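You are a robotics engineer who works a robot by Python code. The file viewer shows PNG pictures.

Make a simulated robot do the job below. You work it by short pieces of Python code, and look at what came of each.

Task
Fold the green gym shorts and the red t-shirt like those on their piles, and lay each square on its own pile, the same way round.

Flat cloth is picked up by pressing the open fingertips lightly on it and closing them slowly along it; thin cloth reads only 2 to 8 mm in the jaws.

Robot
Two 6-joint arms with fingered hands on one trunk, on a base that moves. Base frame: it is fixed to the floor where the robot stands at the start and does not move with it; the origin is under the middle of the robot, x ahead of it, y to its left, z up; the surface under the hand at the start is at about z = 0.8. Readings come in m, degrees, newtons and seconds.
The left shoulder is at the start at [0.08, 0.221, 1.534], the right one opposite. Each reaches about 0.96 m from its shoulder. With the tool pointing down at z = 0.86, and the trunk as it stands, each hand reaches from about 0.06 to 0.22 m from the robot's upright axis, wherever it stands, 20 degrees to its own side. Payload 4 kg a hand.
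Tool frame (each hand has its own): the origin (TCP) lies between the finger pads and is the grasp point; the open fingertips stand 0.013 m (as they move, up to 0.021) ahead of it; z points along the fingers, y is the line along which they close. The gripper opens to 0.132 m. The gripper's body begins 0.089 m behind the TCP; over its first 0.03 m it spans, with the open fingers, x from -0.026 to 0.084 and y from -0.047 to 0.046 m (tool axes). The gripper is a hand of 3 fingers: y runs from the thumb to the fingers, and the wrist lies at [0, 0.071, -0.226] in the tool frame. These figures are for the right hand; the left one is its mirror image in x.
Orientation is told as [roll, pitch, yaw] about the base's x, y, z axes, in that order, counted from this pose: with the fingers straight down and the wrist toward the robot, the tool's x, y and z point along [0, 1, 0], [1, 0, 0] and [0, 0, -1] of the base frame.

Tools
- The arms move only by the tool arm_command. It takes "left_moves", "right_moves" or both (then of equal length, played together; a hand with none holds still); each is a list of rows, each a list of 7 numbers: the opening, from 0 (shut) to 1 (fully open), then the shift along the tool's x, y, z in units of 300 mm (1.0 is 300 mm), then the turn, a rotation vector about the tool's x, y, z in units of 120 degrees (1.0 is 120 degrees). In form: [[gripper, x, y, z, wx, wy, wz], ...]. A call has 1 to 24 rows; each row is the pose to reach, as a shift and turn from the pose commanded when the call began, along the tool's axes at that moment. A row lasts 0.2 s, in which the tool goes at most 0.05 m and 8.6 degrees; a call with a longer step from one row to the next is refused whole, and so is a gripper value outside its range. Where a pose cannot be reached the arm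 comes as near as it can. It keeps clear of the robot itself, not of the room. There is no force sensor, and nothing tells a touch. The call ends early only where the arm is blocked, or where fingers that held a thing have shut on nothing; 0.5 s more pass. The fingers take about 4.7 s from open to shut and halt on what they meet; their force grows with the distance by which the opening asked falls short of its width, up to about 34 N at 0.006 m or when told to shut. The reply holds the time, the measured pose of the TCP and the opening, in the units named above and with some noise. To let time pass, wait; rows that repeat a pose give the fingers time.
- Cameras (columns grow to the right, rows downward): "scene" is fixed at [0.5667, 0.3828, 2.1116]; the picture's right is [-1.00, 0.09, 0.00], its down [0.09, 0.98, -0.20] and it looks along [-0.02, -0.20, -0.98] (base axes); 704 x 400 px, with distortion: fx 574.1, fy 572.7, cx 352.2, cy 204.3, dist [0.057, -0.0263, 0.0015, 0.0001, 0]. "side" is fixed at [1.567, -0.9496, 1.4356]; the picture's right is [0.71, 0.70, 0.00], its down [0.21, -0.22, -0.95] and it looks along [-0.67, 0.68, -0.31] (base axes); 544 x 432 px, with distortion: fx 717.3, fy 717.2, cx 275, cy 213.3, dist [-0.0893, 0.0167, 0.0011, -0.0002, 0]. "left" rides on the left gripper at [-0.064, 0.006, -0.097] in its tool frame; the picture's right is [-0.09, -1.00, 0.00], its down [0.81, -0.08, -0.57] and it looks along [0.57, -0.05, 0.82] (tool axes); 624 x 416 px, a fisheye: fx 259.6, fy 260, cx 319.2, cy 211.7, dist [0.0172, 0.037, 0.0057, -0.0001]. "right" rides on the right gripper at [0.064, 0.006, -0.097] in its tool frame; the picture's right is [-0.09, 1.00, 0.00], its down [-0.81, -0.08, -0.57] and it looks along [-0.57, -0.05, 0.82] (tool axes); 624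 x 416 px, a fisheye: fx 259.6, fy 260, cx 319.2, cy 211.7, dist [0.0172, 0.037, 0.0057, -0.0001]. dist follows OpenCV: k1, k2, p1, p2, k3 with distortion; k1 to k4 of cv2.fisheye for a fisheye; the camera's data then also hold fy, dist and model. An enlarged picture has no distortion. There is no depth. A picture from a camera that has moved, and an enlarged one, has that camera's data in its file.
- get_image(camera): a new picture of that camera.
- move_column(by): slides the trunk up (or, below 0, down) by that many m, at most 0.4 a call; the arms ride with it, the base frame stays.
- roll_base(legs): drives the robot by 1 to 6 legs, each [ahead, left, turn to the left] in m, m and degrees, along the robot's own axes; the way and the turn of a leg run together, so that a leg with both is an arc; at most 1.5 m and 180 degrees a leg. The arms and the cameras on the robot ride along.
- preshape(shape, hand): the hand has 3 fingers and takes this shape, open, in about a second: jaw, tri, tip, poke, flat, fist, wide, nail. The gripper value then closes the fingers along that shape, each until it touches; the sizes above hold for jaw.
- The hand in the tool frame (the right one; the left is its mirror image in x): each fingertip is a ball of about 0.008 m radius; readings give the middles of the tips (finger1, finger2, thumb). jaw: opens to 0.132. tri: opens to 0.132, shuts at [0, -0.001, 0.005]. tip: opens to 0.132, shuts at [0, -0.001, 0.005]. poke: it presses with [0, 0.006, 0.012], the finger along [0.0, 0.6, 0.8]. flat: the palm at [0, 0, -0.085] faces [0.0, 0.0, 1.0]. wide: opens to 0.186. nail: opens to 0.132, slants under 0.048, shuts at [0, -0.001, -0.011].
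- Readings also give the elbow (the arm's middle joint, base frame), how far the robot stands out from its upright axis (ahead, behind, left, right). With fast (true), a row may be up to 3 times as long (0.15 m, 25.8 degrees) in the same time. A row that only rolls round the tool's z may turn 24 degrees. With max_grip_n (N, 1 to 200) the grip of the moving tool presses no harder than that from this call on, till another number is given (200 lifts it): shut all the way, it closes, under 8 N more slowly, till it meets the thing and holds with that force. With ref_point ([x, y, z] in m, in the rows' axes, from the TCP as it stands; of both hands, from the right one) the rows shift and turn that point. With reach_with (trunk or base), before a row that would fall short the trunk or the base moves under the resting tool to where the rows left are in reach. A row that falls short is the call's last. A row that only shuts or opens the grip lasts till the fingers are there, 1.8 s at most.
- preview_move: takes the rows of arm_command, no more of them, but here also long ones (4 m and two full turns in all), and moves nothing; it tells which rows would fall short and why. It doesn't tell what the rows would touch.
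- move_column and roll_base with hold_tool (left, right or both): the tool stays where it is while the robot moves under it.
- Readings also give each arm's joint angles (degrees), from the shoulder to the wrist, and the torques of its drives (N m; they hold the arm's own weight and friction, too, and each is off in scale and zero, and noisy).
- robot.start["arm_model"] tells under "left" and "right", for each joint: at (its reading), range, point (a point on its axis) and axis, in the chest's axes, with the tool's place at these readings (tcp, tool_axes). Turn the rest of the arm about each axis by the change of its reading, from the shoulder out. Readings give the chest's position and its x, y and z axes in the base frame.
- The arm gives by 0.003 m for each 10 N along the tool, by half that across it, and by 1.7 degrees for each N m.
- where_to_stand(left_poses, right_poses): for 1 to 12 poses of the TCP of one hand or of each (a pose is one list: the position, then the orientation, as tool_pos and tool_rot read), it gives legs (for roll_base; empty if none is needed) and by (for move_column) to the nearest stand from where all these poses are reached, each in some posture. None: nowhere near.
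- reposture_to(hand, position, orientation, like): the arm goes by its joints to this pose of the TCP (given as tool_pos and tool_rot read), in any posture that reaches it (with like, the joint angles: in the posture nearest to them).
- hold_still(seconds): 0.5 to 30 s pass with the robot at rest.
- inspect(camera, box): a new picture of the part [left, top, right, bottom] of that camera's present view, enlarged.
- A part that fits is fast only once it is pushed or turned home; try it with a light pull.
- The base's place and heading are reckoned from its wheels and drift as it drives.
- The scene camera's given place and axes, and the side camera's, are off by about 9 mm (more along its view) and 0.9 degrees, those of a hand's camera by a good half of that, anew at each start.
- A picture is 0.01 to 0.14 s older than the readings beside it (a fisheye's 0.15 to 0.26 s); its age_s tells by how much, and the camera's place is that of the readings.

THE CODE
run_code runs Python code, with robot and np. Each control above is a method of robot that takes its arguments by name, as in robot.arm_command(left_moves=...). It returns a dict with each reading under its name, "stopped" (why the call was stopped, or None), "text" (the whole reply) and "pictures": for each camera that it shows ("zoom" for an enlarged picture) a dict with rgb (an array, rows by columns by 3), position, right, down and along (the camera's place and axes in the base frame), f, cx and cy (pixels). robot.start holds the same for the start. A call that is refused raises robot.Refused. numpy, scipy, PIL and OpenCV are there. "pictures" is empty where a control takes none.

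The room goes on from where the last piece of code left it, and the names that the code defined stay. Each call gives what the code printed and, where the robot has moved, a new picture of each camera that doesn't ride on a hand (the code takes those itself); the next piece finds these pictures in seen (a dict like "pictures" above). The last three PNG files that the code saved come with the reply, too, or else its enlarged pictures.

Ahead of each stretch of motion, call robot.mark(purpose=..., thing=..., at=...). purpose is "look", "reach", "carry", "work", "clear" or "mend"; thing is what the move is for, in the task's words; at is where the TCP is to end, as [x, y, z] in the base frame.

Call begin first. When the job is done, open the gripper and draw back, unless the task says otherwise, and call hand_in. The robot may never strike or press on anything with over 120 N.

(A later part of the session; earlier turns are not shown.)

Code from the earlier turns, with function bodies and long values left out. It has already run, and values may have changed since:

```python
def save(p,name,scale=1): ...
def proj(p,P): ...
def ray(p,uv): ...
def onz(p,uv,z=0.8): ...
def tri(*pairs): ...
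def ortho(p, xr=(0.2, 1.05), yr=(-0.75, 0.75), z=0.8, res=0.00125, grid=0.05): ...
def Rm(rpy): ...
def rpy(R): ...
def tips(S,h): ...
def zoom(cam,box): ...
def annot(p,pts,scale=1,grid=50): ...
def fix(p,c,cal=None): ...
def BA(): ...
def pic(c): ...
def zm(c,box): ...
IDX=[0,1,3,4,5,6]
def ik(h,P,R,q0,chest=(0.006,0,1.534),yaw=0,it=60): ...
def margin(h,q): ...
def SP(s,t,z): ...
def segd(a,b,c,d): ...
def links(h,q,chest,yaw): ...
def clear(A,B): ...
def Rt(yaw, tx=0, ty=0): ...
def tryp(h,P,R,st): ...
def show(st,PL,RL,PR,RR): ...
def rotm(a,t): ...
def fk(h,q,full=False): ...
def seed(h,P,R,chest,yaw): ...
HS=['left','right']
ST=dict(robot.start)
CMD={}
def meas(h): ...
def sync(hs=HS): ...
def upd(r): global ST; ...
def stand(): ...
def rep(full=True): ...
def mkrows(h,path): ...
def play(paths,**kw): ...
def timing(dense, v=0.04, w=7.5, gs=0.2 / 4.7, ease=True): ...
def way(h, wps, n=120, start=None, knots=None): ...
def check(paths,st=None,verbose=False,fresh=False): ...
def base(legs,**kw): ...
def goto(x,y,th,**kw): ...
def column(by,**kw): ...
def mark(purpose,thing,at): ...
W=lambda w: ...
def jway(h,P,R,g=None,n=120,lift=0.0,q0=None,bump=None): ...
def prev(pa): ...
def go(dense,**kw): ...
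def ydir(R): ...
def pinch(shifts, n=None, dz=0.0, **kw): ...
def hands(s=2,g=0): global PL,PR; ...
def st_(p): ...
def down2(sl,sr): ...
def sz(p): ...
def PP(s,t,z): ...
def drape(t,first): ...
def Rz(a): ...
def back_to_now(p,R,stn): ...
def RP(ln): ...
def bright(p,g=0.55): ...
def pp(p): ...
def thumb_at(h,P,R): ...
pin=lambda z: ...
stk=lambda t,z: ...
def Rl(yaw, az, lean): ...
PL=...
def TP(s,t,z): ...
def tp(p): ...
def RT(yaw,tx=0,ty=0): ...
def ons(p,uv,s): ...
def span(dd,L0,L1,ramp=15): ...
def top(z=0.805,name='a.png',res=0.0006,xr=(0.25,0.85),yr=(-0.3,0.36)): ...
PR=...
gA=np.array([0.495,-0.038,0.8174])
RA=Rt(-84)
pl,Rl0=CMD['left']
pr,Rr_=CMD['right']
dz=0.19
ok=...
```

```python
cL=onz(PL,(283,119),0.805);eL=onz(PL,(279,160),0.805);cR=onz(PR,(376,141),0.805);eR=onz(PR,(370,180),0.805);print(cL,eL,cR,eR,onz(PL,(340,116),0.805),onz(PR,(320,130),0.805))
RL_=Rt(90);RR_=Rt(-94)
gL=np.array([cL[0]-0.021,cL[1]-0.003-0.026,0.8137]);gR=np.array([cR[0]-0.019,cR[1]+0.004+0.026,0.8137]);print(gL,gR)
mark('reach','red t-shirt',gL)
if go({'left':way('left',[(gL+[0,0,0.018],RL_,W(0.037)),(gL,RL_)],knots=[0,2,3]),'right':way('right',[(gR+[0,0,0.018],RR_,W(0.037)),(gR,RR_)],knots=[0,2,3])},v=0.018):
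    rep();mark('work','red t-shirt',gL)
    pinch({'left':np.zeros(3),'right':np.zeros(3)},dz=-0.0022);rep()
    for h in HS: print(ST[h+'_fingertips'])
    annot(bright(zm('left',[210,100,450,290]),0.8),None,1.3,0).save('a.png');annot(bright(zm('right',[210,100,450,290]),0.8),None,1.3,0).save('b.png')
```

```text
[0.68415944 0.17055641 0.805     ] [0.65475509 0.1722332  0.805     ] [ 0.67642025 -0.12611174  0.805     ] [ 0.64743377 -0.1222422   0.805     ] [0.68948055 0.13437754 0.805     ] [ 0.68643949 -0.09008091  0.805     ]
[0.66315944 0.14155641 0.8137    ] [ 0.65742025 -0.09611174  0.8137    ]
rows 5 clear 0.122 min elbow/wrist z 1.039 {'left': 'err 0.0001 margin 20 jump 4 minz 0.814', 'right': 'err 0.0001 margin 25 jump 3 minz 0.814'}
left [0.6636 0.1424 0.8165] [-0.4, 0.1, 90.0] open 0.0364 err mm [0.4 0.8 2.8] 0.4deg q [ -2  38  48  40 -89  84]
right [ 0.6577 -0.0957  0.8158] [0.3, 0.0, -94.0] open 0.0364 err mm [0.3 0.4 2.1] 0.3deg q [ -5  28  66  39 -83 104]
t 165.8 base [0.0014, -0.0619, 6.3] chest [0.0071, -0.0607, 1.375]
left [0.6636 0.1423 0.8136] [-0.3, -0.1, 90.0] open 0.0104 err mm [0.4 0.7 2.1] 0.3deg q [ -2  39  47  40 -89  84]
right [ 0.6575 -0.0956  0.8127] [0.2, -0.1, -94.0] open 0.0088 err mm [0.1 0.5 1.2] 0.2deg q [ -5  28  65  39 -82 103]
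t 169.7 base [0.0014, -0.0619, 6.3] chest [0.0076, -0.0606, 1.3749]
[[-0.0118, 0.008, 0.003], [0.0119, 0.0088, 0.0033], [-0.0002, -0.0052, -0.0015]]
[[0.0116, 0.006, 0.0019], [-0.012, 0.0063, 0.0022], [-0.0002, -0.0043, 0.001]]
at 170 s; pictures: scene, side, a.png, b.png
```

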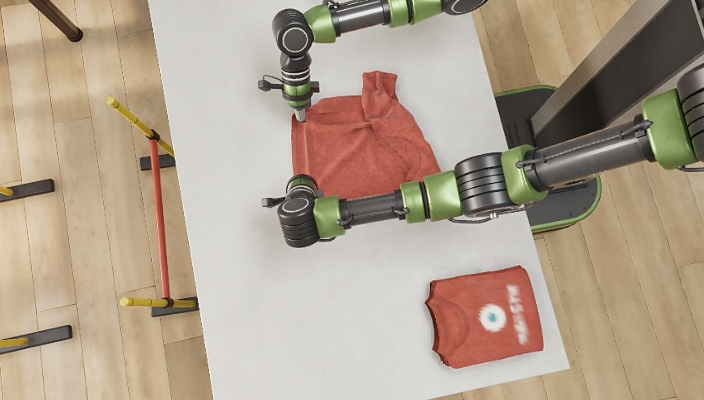

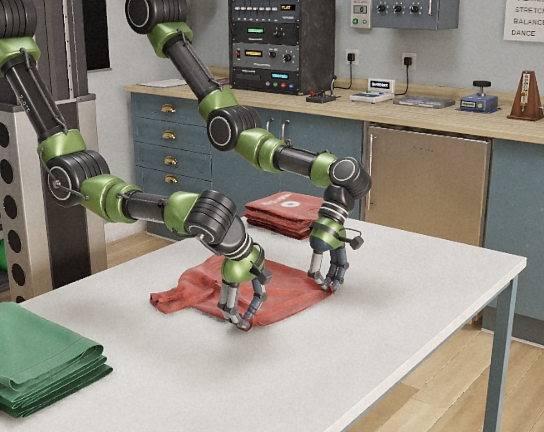

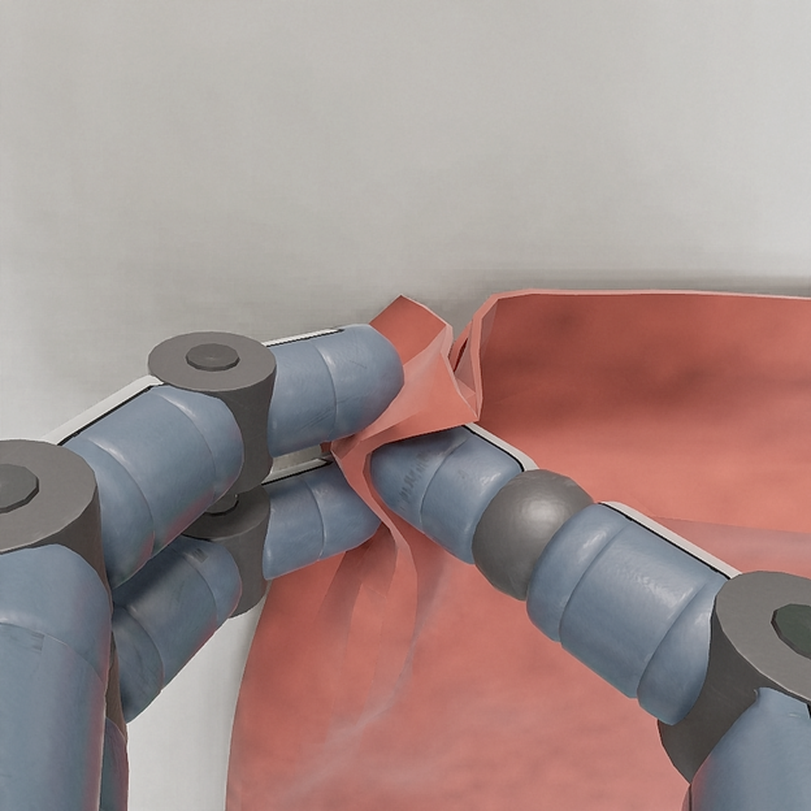

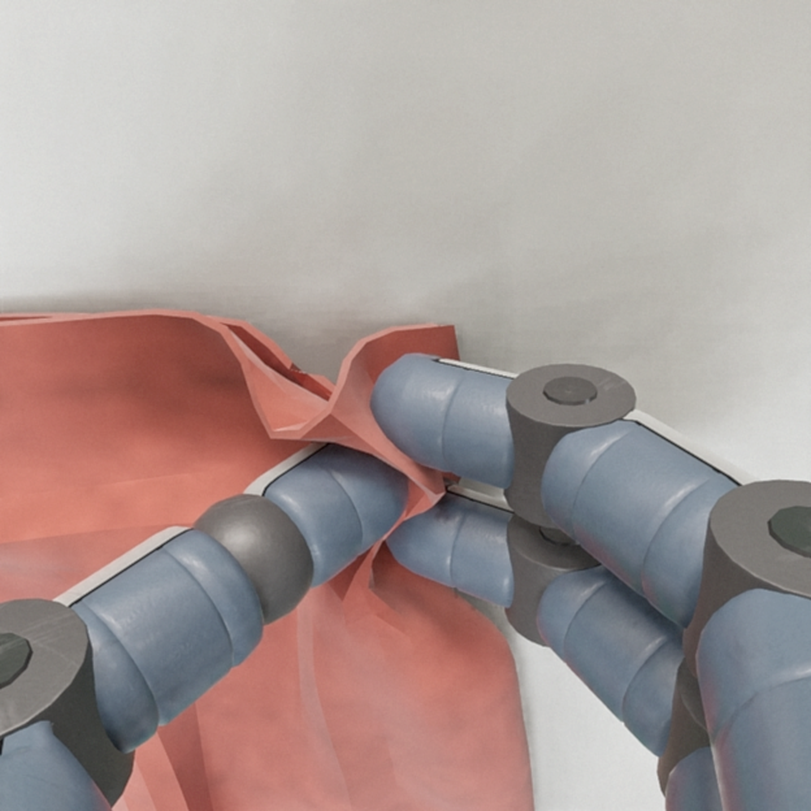

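```python
yL,yR=0.1395,-0.094
mark('work','red t-shirt',[0.48,yL,1.245])
up=[(0.64,0.87,8),(0.57,1.02,26),(0.51,1.15,38),(0.485,1.245,44)]
if go({'left':way('left',[([x,yL,z],Rt(90,0,l)) for x,z,l in up],knots=[0,0.6,2.2,3.6,4.6]),'right':way('right',[([x,yR,z],Rt(-92,0,l)) for x,z,l in up],knots=[0,0.6,2.2,3.6,4.6])},v=0.03):
    rep();Zs=zm('side',[110,50,350,330]);annot(bright(Zs,0.85),None,2.4).save('a.png');annot(bright(zm('scene',[280,20,480,260]),0.85),None,2,0).save('b.png')
```

```text
rows 18 clear 0.102 min elbow/wrist z 1.013 {'left': 'err 0.0443 margin 0 jump 14 minz 0.825', 'right': 'err 0.0410 margin 0 jump 9 minz 0.825'}
left hand would fall short: row 15, 16, 17, 18 (row 15: joint 5 at its end (1 is at the shoulder); short by 0.02 m and 1.0 degrees; the last pose is in reach with the trunk moved by 0.15 m; with reach_with the robot looks for a place from which the rows are in reach)
right hand would fall short: row 15, 16, 17, 18 (row 15: joint 3 at its end (1 is at the shoulder); short by 0.026 m and 2.0 degrees; the last pose is in reach with the trunk moved by 0.2 m; with reach_with the robot looks for a place from which the rows are in reach)
left fingertips at the last pose, as now bent (base frame): [[0.495, 0.148, 1.25], [0.477, 0.148, 1.234], [0.483, 0.135, 1.245]]
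right fingertips at the last pose, as now bent (base frame): [[0.494, -0.1, 1.252], [0.477, -0.1, 1.235], [0.485, -0.089, 1.245]]
at 170 s; pictures: scene, side
```

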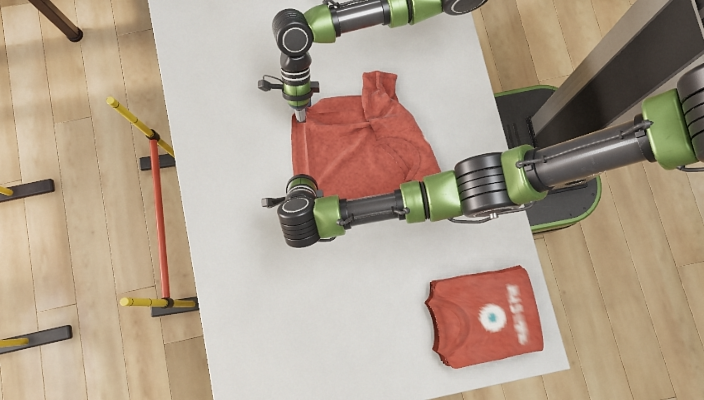

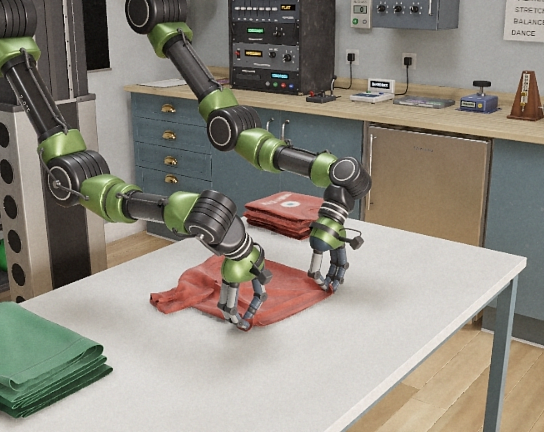

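```python
def feas(st,x,z,ln,yw=90,tx=0,ys=(yL,yR),mg=2):
    ok=True
    for h,y,sg in (('left',ys[0],1),('right',ys[1],-1)):
        q,e,_=tryp(h,[x,y,z],Rt(sg*yw,-sg*tx,ln),st);ok&=(e<1e-3 and margin(h,q)>=mg and q[3]>22)
    return ok
s0=stand()
for ch in (1.375,1.43,1.48,1.55):
    st=(s0[0],s0[1],s0[2],ch)
    a=[(ln,next((round(x,2) for x in np.arange(0.38,0.62,0.02) if feas(st,x,1.225,ln,100)),None)) for ln in (30,45,60)]
    b=[(ln,next((round(x,2) for x in np.arange(0.86,0.55,-0.02) if feas(st,x,0.835,ln,100)),None)) for ln in (10,25,40)]
    print(ch,'nearest at top',a,'farthest at table',b)
```

```text
1.375 nearest at top [(30, None), (45, np.float64(0.56)), (60, np.float64(0.58))] farthest at table [(10, np.float64(0.74)), (25, np.float64(0.78)), (40, np.float64(0.82))]
1.43 nearest at top [(30, np.float64(0.58)), (45, np.float64(0.54)), (60, np.float64(0.56))] farthest at table [(10, np.float64(0.7)), (25, np.float64(0.76)), (40, np.float64(0.78))]
1.48 nearest at top [(30, np.float64(0.5)), (45, np.float64(0.54)), (60, np.float64(0.54))] farthest at table [(10, np.float64(0.68)), (25, np.float64(0.72)), (40, np.float64(0.74))]
1.55 nearest at top [(30, np.float64(0.48)), (45, np.float64(0.48)), (60, np.float64(0.46))] farthest at table [(10, np.float64(0.62)), (25, np.float64(0.66)), (40, np.float64(0.66))]
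at 170 s; pictures: none, as the robot has not moved
```

```python
mark('work','red t-shirt',[0.37,yL,1.245])
up=[(0.645,0.87,8),(0.60,1.02,28),(0.578,1.15,41),(0.572,1.245,48)]
if go({'left':way('left',[([x,yL,z],Rt(90+l/5,0,l)) for x,z,l in up],knots=[0,0.6,2.2,3.6,4.6]),'right':way('right',[([x,yR,z],Rt(-94-l/8,0,l)) for x,z,l in up],knots=[0,0.6,2.2,3.6,4.6])},v=0.03):
    rep();Zs=zm('side',[130,50,370,330]);annot(bright(Zs,0.85),None,2.4).save('a.png');annot(bright(zm('scene',[260,20,460,260]),0.85),None,2,0).save('b.png')
```

```text
rows 17 clear 0.124 min elbow/wrist z 1.016 {'left': 'err 0.0001 margin 9 jump 14 minz 0.825', 'right': 'err 0.0001 margin 6 jump 10 minz 0.825'}
left [0.5711 0.141  1.2448] [-47.6, 7.2, 96.3] open 0.01 err mm [-0.9  1.5 -0.2] 0.2deg q [   1   29  137   48 -106  114]
right [ 0.572  -0.0937  1.2453] [47.5, 7.5, -97.0] open 0.0088 err mm [-0.   0.3  0.3] 0.3deg q [ -15   27  142   22 -106  122]
t 173.7 base [0.0014, -0.0619, 6.3] chest [0.0077, -0.0602, 1.3747]
at 175 s; pictures: scene, side, a.png, b.png
```

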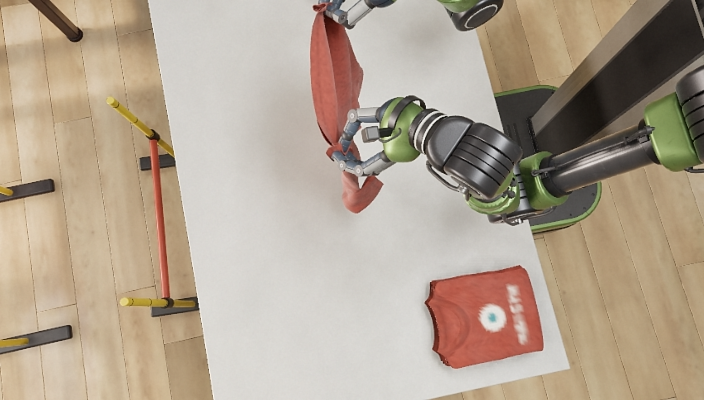

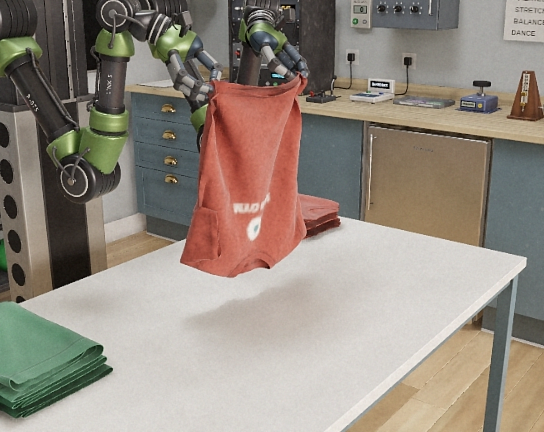

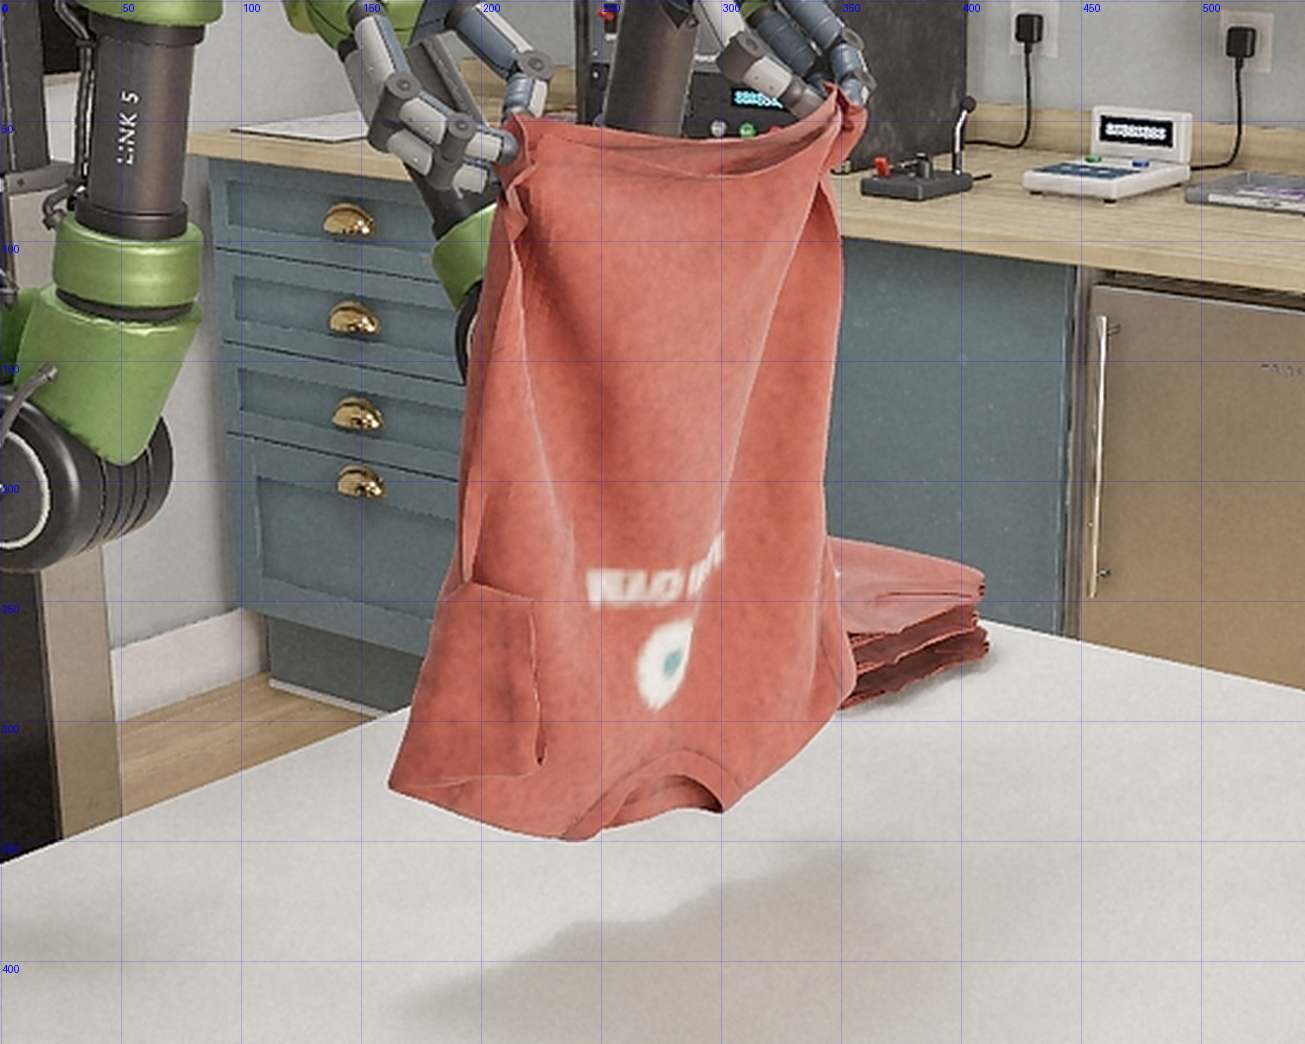

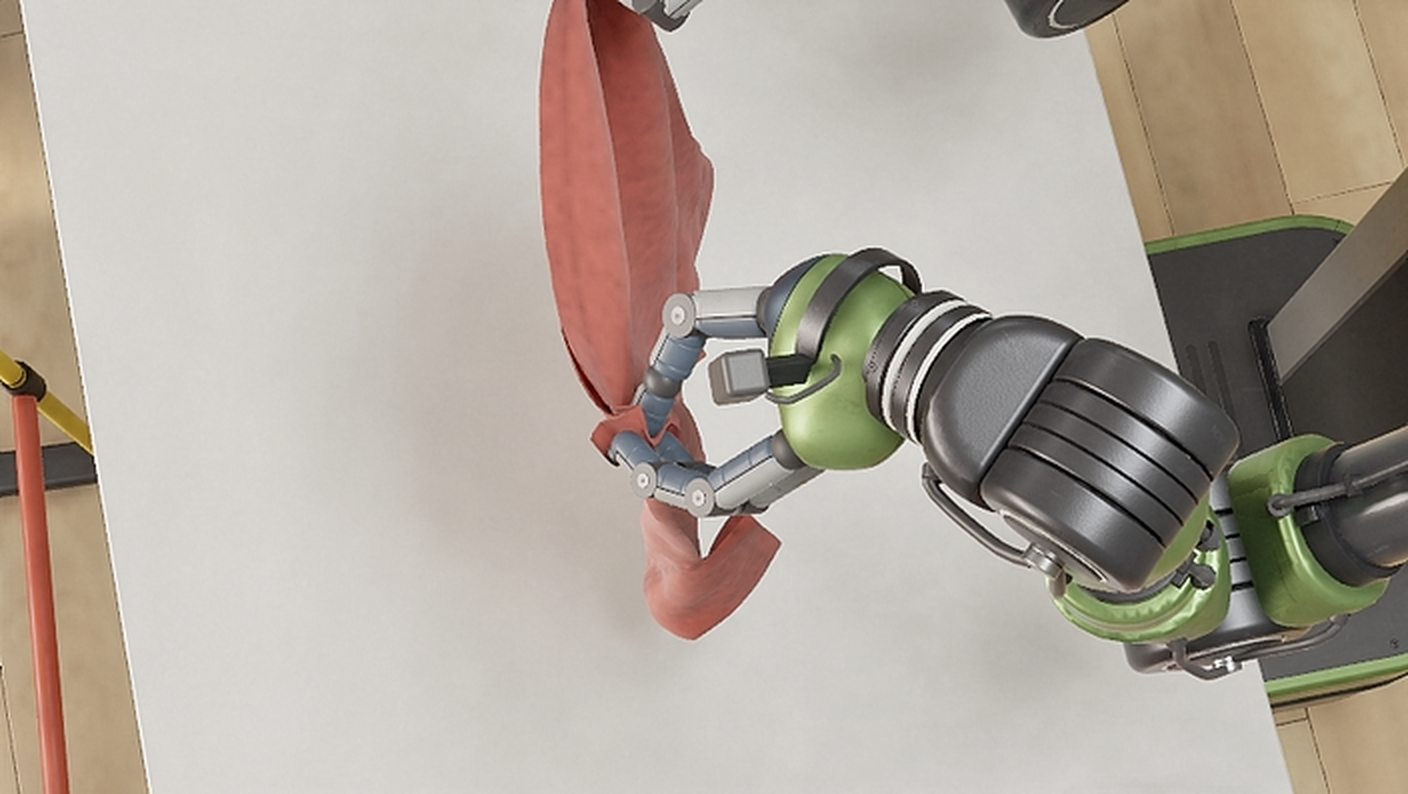

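```python
Zs=zm('side',[170,190,260,290]);annot(bright(Zs,0.8),None,2).save('a.png')
PL,PR=pic('left'),pic('right');annot(bright(PR,0.8),None,1.6).save('b.png');annot(bright(PL,0.8),None,1.6).save('c.png')
```

```text
at 176 s; pictures: a.png, b.png, c.png
```

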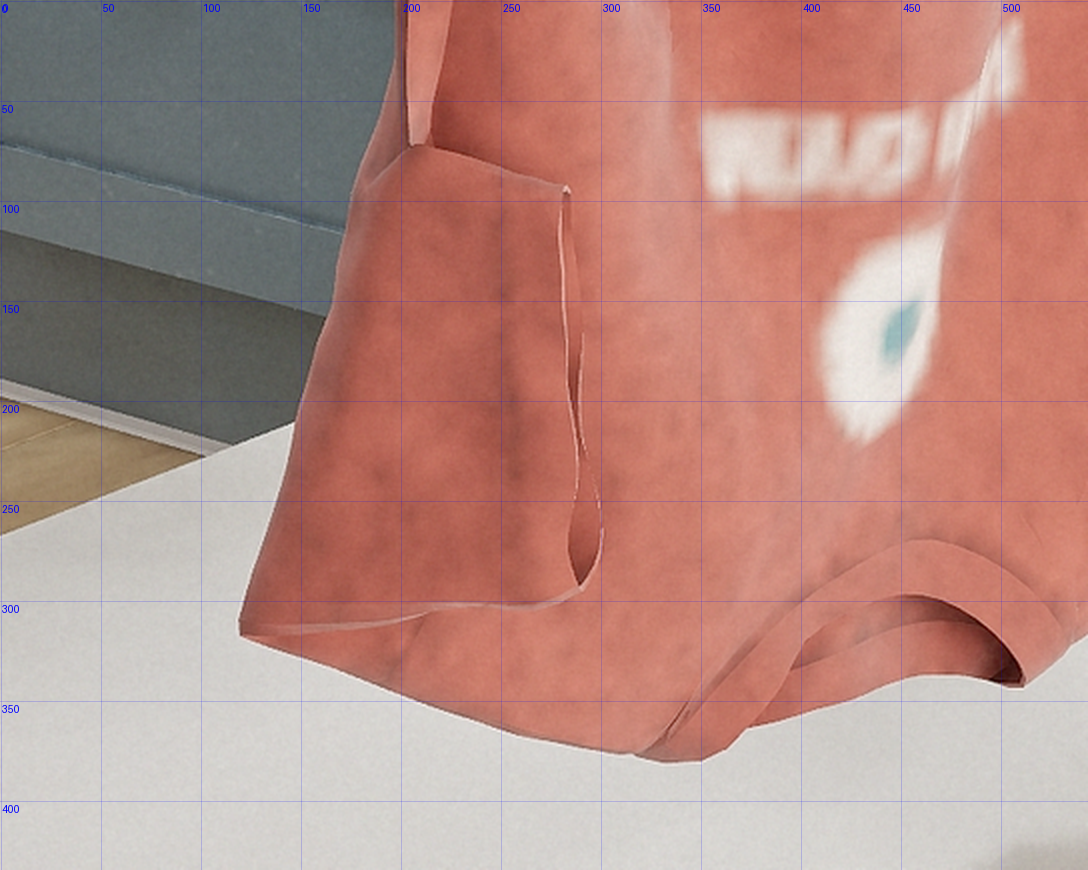

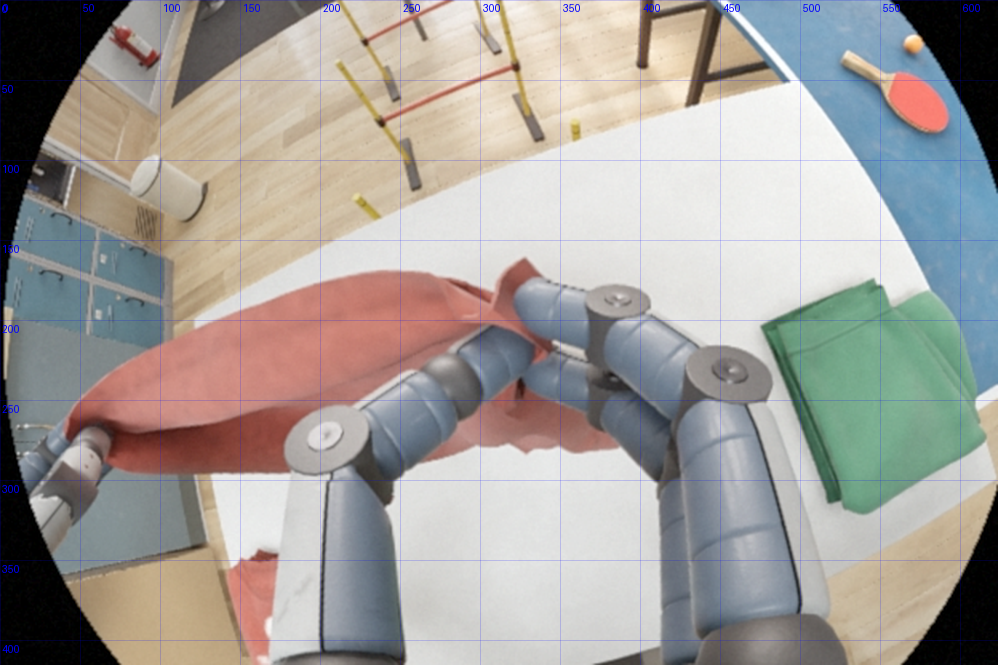

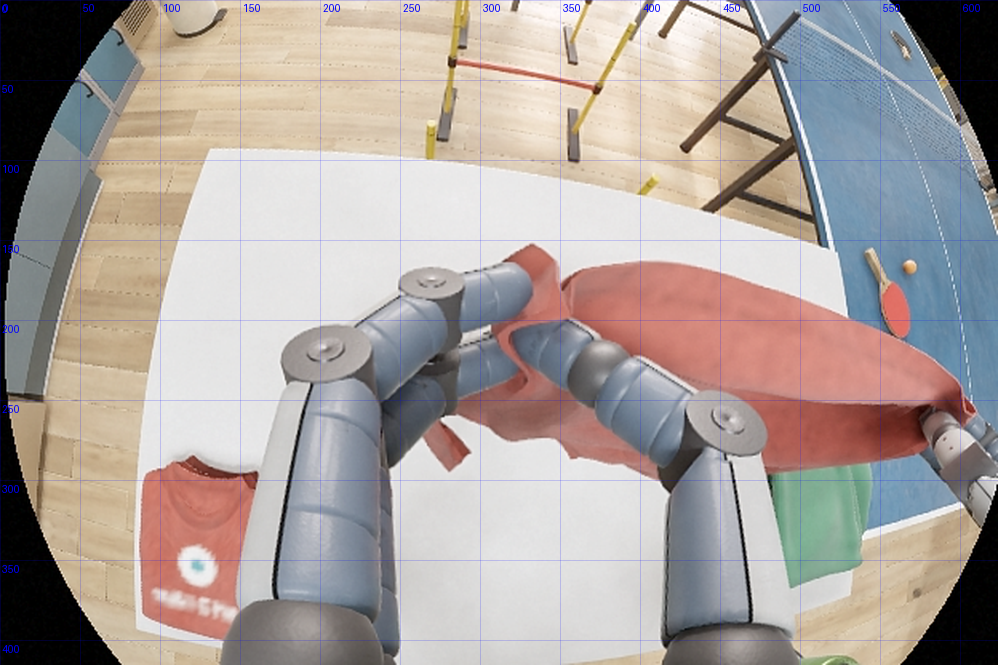

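```python
rep()
from PIL import Image
p=pic('side'); Image.fromarray(p['rgb']).resize((1088,864)).save('a.png')
p=pic('scene'); Image.fromarray(p['rgb']).resize((1408,800)).save('b.png')
```

```text
left [0.5711 0.141  1.2448] [-47.6, 7.2, 96.3] open 0.01 err mm [-0.9  1.5 -0.2] 0.2deg q [   1   29  137   48 -106  114]
right [ 0.572  -0.0937  1.2453] [47.5, 7.5, -97.0] open 0.0088 err mm [-0.   0.3  0.3] 0.3deg q [ -15   27  142   22 -106  122]
t 173.7 base [0.0014, -0.0619, 6.3] chest [0.0077, -0.0602, 1.3747]
at 176 s; pictures: a.png, b.png
```

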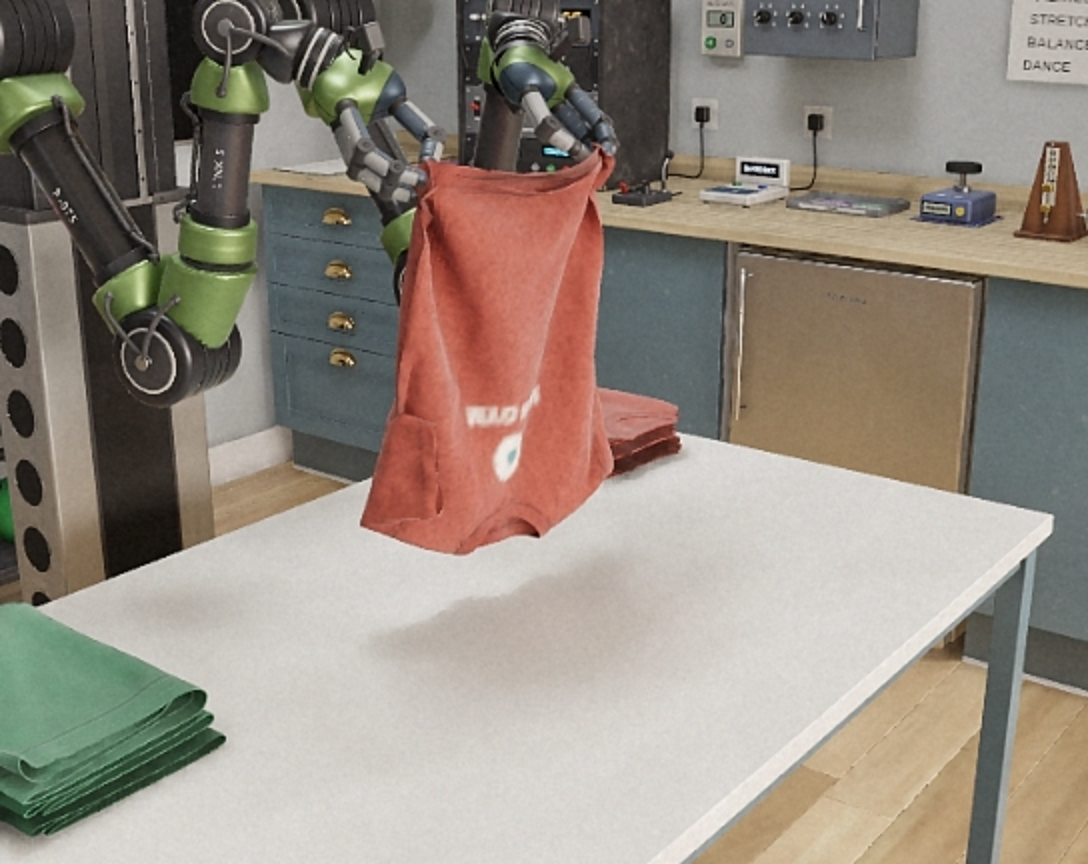

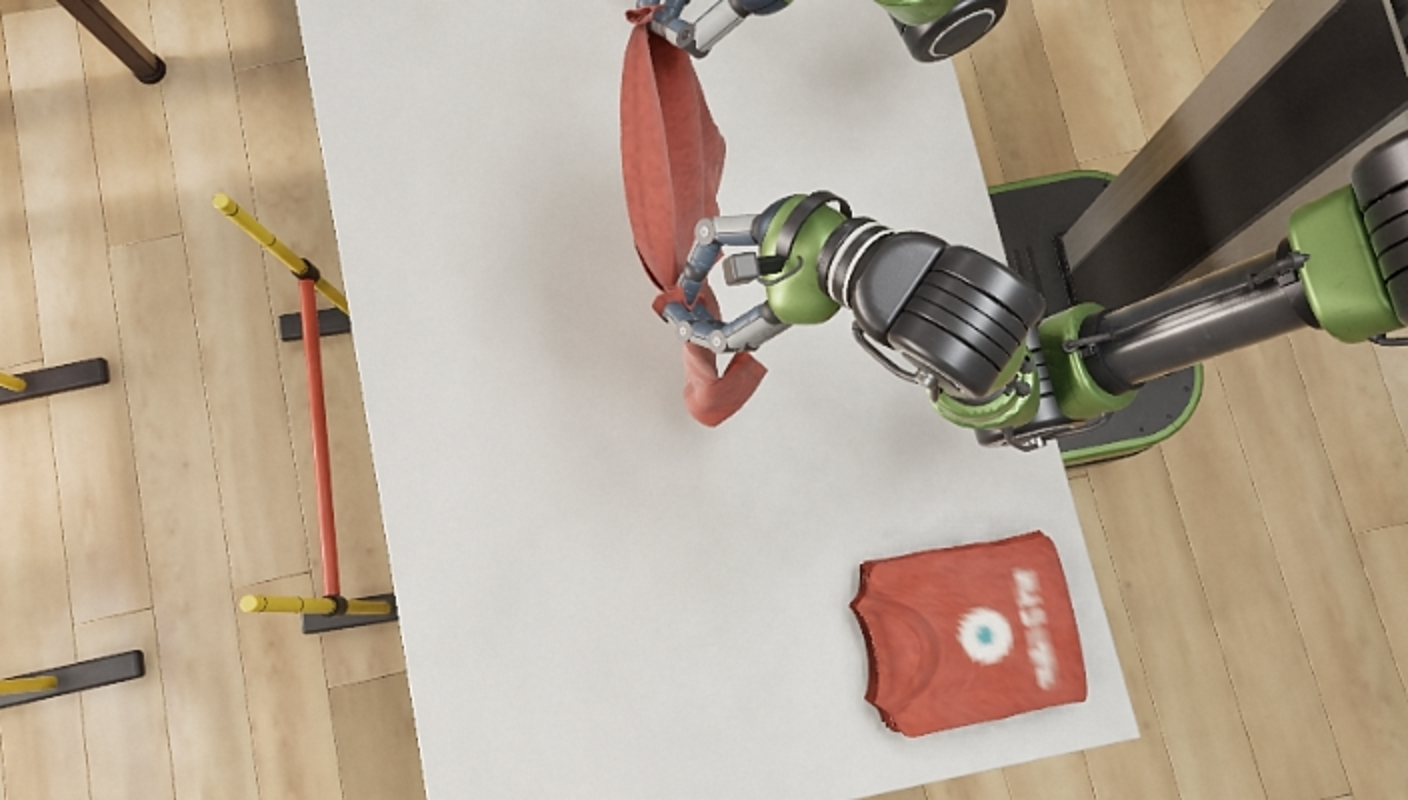

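```python
Z=zm('side',[160,150,330,290]); annot(bright(Z,0.9),None,1,0).save('c.png')
hands(2)
print(Z['rgb'].shape)
```

```text
(435, 544, 3)
at 176 s; pictures: c.png, a.png, b.png
```

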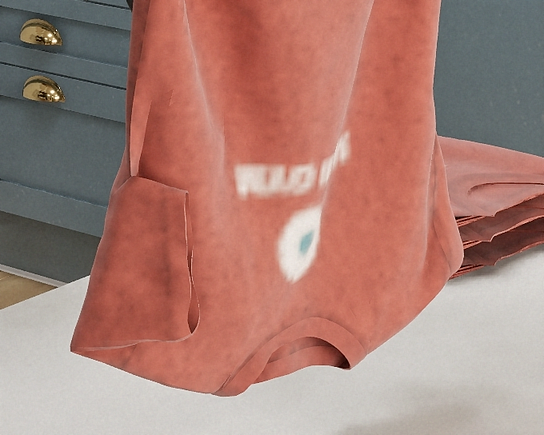

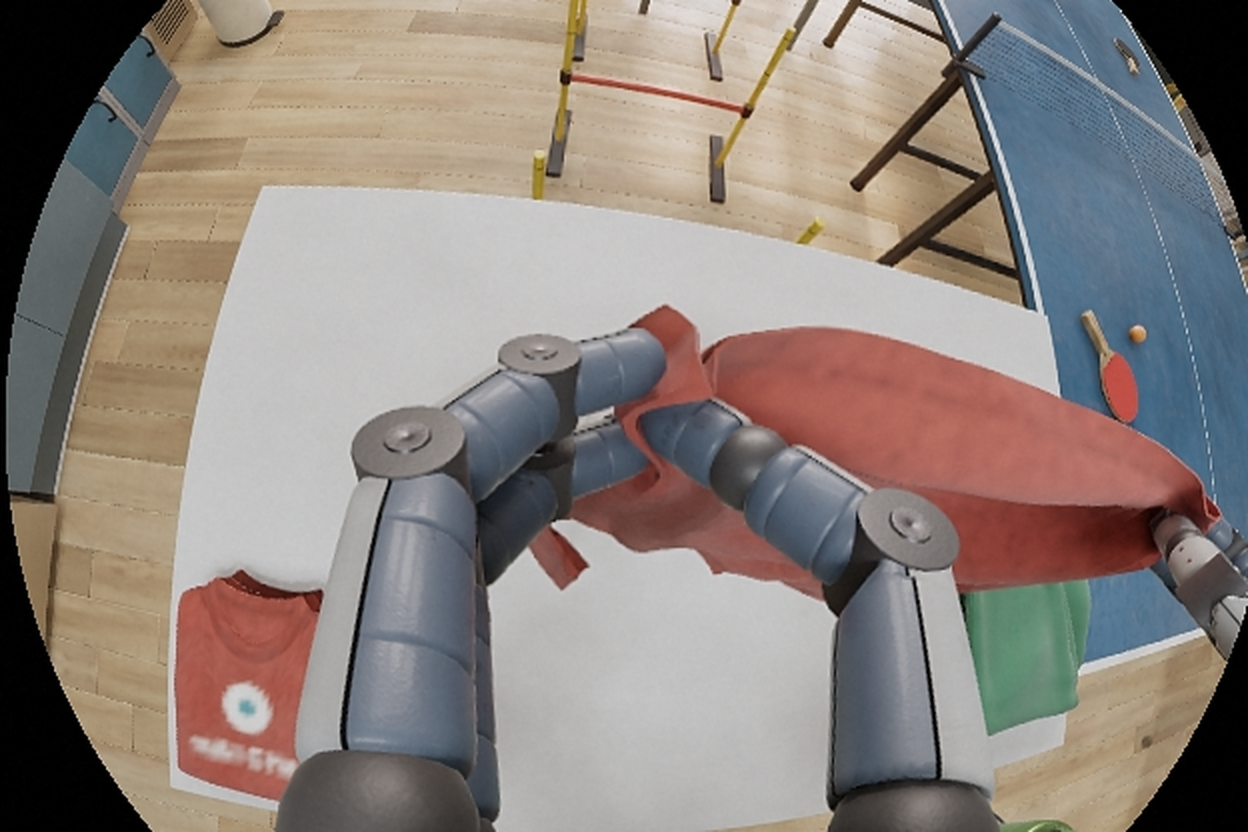

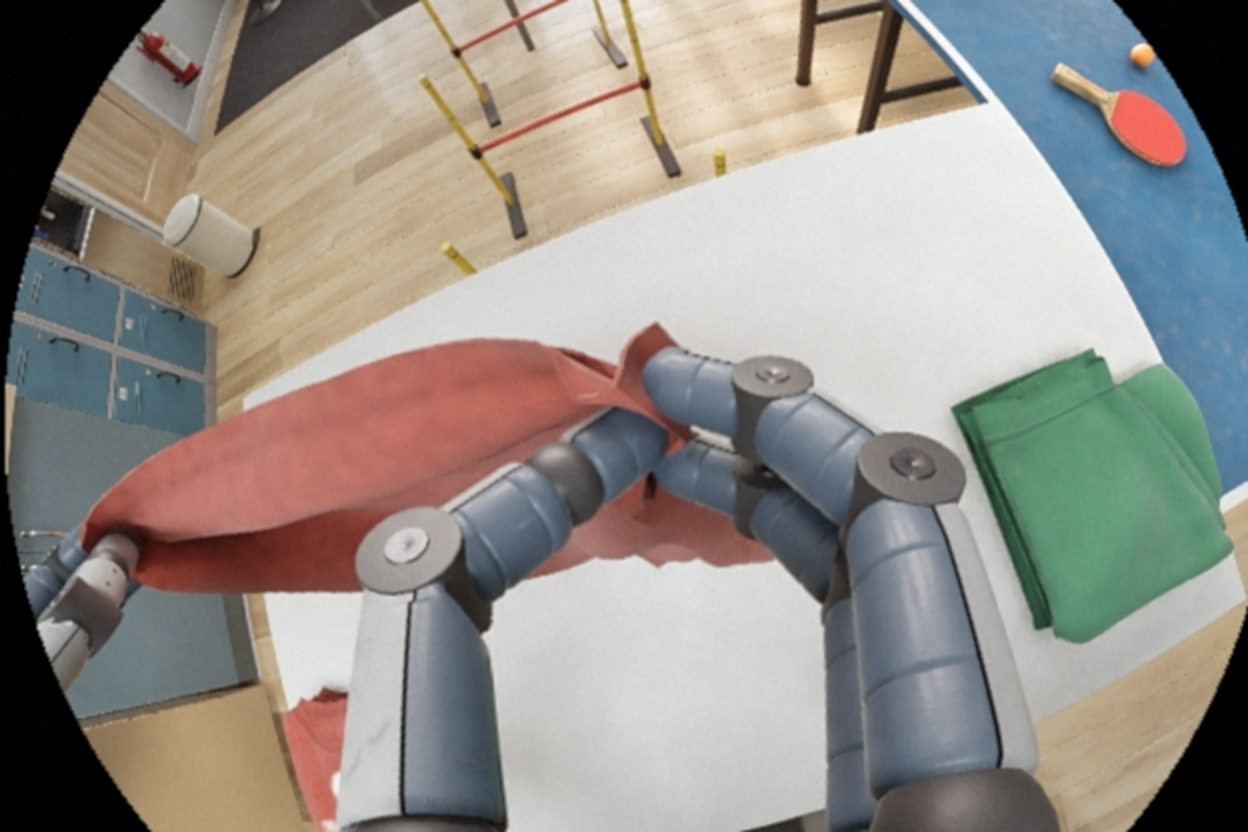

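```python
import time
print(IDX);print(robot.start['arm_model']['left'])
print({k:v for k,v in ST.items() if k not in('pictures','text')})
S=pic('scene')
Zs=zm('side',[160,150,330,290])
a=tri((S,(362.5,77)),(Zs,(70,350)));print('shoulder A',a)
```

```text
[0, 1, 3, 4, 5, 6]
{'at': [0.03, 36.53, 0.0, 61.27, 0.03, -108.89, 0.04], 'range': [[-107.0, 107.0], [-66.0, 124.0], [0.0, 0.0], [2.0, 147.0], [-164.0, 164.0], [-115.0, 115.0], [-172.0, 172.0]], 'point': [[0.0735, 0.2206, 0.1041], [0.0739, 0.2206, 0.0005], [0.1413, 0.2207, -0.0897], [0.3288, 0.2208, -0.2773], [0.4424, 0.2208, -0.2995], [0.6727, 0.2209, -0.2671], [0.6595, 0.2209, -0.3358]], 'axis': [[-0.0039, -0.0001, 1.0], [0.0004, -1.0, -0.0001], [0.0, 0.0, 0.0], [0.0004, -1.0, -0.0001], [-0.9902, -0.0004, -0.1397], [0.0004, -1.0, 0.0004], [0.1884, 0.0005, 0.9821]], 'slides': [False, False, False, False, False, False, False], 'tcp': [0.7208, 0.2209, -0.4985], 'tool_axes': [[-0.0011, 1.0, -0.0003], [0.8734, 0.0011, 0.4869], [0.4869, 0.0003, -0.8734]]}
{'stopped': None, 'time': 173.7, 'left_tool_pos': [0.5711, 0.141, 1.2448], 'left_tool_rot': [-47.6, 7.2, 96.3], 'left_opening': 0.01, 'left_shape': 'jaw', 'left_fingertips': [[-0.0119, 0.0073, 0.004], [0.0119, 0.0088, 0.0033], [-0.0002, -0.0052, -0.0015]], 'left_joint angles': [1.3, 29.1, 0.0, 136.9, 48.1, -106.5, 114.0], 'left_joint torques': [1.39, 13.42, 0.87, 2.4, 0.24, 0.82, -0.05], 'left_elbow': [0.274, 0.195, 1.066], 'right_tool_pos': [0.572, -0.0937, 1.2453], 'right_tool_rot': [47.5, 7.5, -97.0], 'right_opening': 0.0088, 'right_shape': 'jaw', 'right_fingertips': [[0.0116, 0.006, 0.0019], [-0.012, 0.0071, 0.0031], [-0.0002, -0.0043, 0.001]], 'right_joint angles': [-14.7, 27.3, 0.0, 142.3, 21.9, -105.7, 121.6], 'right_joint torques': [-3.73, 10.06, 1.79, 1.72, -0.27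, 1.25, 0.38], 'right_elbow': [0.3, -0.199, 1.059], 'trunk travel left (down, up)': [-0.628, 0.212], 'robot x, y, heading': [0.0014, -0.0619, 6.3], 'stands out': [0.61, 0.29, 0.29, 0.31], 'chest position': [0.0077, -0.0602, 1.3747], 'chest axes': [[0.9942, 0.1075, -0.0027], [-0.1075, 0.9942, -0.0003], [0.0026, 0.0006, 1.0]], 'arm_model': {'left': {'at': [0.03, 36.53, 0.0, 61.27, 0.03, -108.89, 0.04], 'range': [[-107.0, 107.0], [-66.0, 124.0], [0.0, 0.0], [2.0, 147.0], [-164.0, 164.0], [-115.0, 115.0], [-172.0, 172.0]], 'point': [[0.0735, 0.2206, 0.1041], [0.0739, 0.2206, 0.0005], [0.1413, 0.2207, -0.0897], [0.3288, 0.2208, -0.2773], [0.4424, 0.2208, -0.2995], [0.6727, 0.2209, -0.2671], [0.6595, 0.2209, -0.3358]], 'axis': [[-0.0039, -0.0001, 1.0], [0.0004, -1.0, -0.0001], [0.0, 0.0, 0.0], [0.0004, -1.0, -0.0001], [-0.9902, -0.0004, -0.1397], [0.0004, -1.0, 0.0004], [0.1884, 0.0005, 0.9821]], 'slides': [False, False, False, False, False, False, False], 'tcp': [0.7208, 0.2209, -0.4985], 'tool_axes': [[-0.0011, 1.0, -0.0003], [0.8734, 0.0011, 0.4869], [0.4869, 0.0003, -0.8734]]}, 'right': {'at': [-4.01, 59.62, 0.0, 16.01, 2.88, -115.47, 4.27], 'range': [[-107.0, 107.0], [-66.0, 124.0], [0.0, 0.0], [2.0, 147.0], [-164.0, 164.0], [-115.0, 115.0], [-172.0, 172.0]], 'point': [[0.0735, -0.2211, 0.104], [0.0739, -0.2211, 0.0004], [0.171, -0.2143, -0.0561], [0.4164, -0.1971, -0.1551], [0.513, -0.1903, -0.2187], [0.738, -0.1745, -0.2755], [0.6933, -0.1745, -0.3294]], 'axis': [[0.0039, 0.0001, -1.0], [0.0699, -0.9976, 0.0001], [0.0, 0.0, 0.0], [0.0699, -0.9976, 0.0001], [0.9673, 0.0678, -0.2444], [0.0576, -0.9972, -0.0486], [-0.6389, 0.0006, -0.7693]], 'slides': [False, False, False, False, False, False, False], 'tcp': [0.6684, -0.1743, -0.5015], 'tool_axes': [[-0.0003, 1.0, 0.001],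 [1.0, 0.0003, 0.0051], [0.0051, 0.001, -1.0]]}}, "left joints allow a turn about the tool's z of": [10.0, -70.0], "right joints allow a turn about the tool's z of": [60.0, -10.0]}
shoulder A (array([ 0.51266938, -0.12174947,  0.8980023 ]), [0.006, 0.006])
at 176 s; pictures: 279_zoom.png
```

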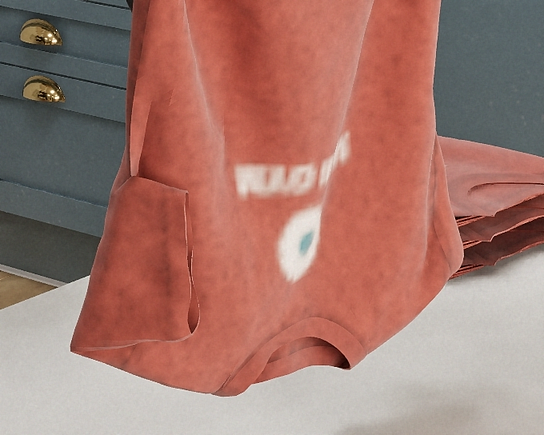

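```python
def onsph(p,uv,c,r):
    o,d=ray(p,uv);b=(c-o)@d;q=b*b-((c-o)@(c-o)-r*r)
    return [(o+d*(b+s*np.sqrt(max(q,0)))).round(3) for s in(-1,1)]
sA=a[0]
print('cuff low',onsph(Zs,(193,335),sA,0.115),onsph(Zs,(193,335),sA,0.10))
print('armpit',onsph(Zs,(130,178),sA,0.125))
for uv in [(222,395),(350,368),(462,268)]:
    o,d=ray(Zs,uv);print(uv,[(o+d*(x-o[0])/d[0]).round(3) for x in(0.55,0.58,0.61)])
# feasibility maps for left hand in base frame
for ch in (1.39,1.48):
  for yaw,ln in ((65,0),(115,0),(65,45),(115,45),(65,-25),(115,-25),(90,-25)):
    print('chest',ch,'yaw',yaw,'lean',ln)
    for x in (0.7,0.6,0.5,0.4,0.3,0.2):
        s=''
        for y in (0.4,0.3,0.2,0.1,0.0,-0.1):
            q,e,L=tryp('left',[x,y,0.82],Rt(yaw,0,ln),(0,0,0,ch));s+=' %3d'%margin('left',q) if e<1e-3 else '   .'
        print('  %.1f'%x,s)
```

```text
cuff low [array([ 0.62 , -0.118,  0.939]), array([ 0.497, -0.01 ,  0.874])] [array([ 0.606, -0.105,  0.931]), array([ 0.512, -0.023,  0.882])]
armpit [array([ 0.542, -0.099,  1.017]), array([ 0.479, -0.046,  0.991])]
(222, 395) [array([ 0.55 , -0.032,  0.852]), array([ 0.58 , -0.059,  0.869]), array([ 0.61 , -0.086,  0.886])]
(350, 368) [array([0.55 , 0.09 , 0.835]), array([0.58 , 0.059, 0.853]), array([0.61 , 0.029, 0.871])]
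(462, 268) [array([0.55 , 0.208, 0.88 ]), array([0.58 , 0.174, 0.896]), array([0.61 , 0.14 , 0.913])]
chest 1.39 yaw 65 lean 0
  0.7    .   .   .   .   .   .
  0.6    3   2   6  12  20  32
  0.5    .   .   .   6  15  24
  0.4    .   .   .   5  15  24
  0.3    .   .   .   9  20  28
  0.2    .   .   .  18  23  33
chest 1.39 yaw 115 lean 0
  0.7    .  35  42  43  33   .
  0.6   23  27  32  39  44  36
  0.5   14  20  28  36  37  27
  0.4    7  15  26  33  30  18
  0.3    .  10  21  22  20   5
  0.2    .   1  14  15   .   .
chest 1.39 yaw 65 lean 45
  0.7   32  36  42  50  58  51
  0.6   23  29  38  47  55  62
  0.5   15  24  37  39  44  53
  0.4    7  19  28  29  34  43
  0.3    .   8  21  22  27  35
  0.2    .   .   .   .  11  13
chest 1.39 yaw 115 lean 45
  0.7   49  58  69  70  65  52
  0.6   41  53  55  55  60  41
  0.5   32  45  42  42  47  10
  0.4   18  33  31  32   2   .
  0.3    0   9  18   .   .   .
  0.2    .   .   .   .   .   .
chest 1.39 yaw 65 lean -25
  0.7    .   .   .   .   .   .
  0.6    .   .   .   .   .   .
  0.5    .   .   .   .   7  20
  0.4    .   .   .   .   3  13
  0.3    .   .   .   .   5  16
  0.2    .   .   .   .  12  22
chest 1.39 yaw 115 lean -25
  0.7    .   .   .   .   .   .
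  0.6    .  22  24  29  31   .
  0.5    6   8  13  20  28  25
  0.4    .   1   9  17  24  16
  0.3    .   .   7  19  18   7
  0.2    .   .   8  23  10   .
chest 1.39 yaw 90 lean -25
  0.7    .   .   .   .   .   .
  0.6    .   .   .   .   .   .
  0.5    .   .   2   9  18  28
  0.4    .   .   .   6  15  25
  0.3    .   .   .   6  18  27
  0.2    .   .   .  11  25  24
chest 1.48 yaw 65 lean 0
  0.7    .   .   .   .   .   .
  0.6    .  15  22  28   .   .
  0.5    5   6  11  19  27  37
  0.4    .   0   7  17  27  36
  0.3    .   .   7  20  32  40
  0.2    .   .   8  29  39  48
chest 1.48 yaw 115 lean 0
  0.7    .   .   .   .   .   .
  0.6   35  39  45  52  49  32
  0.5   26  32  40  49  45  35
  0.4   18  26  38  49  38  23
  0.3   11  21  38  38  26   8
  0.2    2  13  25  26   1   .
chest 1.48 yaw 65 lean 45
  0.7    .  38  46  45  36   .
  0.6   35  41  50  60  66  54
  0.5   27  36  48  54  59  65
  0.4   19  30  40  40  47  52
  0.3    9  19  27  27  38  35
  0.2    .   4   .   .   5  12
chest 1.48 yaw 115 lean 45
  0.7    .  37  45  44  35   .
  0.6   47  57  65  65  63   4
  0.5   37  50  50  51  56   .
  0.4   24  38  37  37   .   .
  0.3    7  15  26  27   .   .
  0.2    .   .   .   .   .   .
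chest 1.48 yaw 65 lean -25
  0.7    .   .   .   .   .   .
  0.6    .   .   .   .   .   .
  0.5    .   .   .   .   .   .
  0.4    .   .   .   4  14  25
  0.3    .   .   .   3  14  25
  0.2    .   .   .   6  20  31
chest 1.48 yaw 115 lean -25
  0.7    .   .   .   .   .   .
  0.6    .   .   .   .   .   .
  0.5   23  22  27  33  41  28
  0.4   10  14  21  29  33  25
  0.3    4  10  19  31  27  16
  0.2    .   6  20  37  18   .
chest 1.48 yaw 90 lean -25
  0.7    .   .   .   .   .   .
  0.6    .   .   .   .   .   .
  0.5    .  14  16  23  31   .
  0.4    0   2   8  17  27  37
  0.3    .   .   5  17  28  38
  0.2    .   .   5  21  35  35
at 176 s; pictures: none, as the robot has not moved
```

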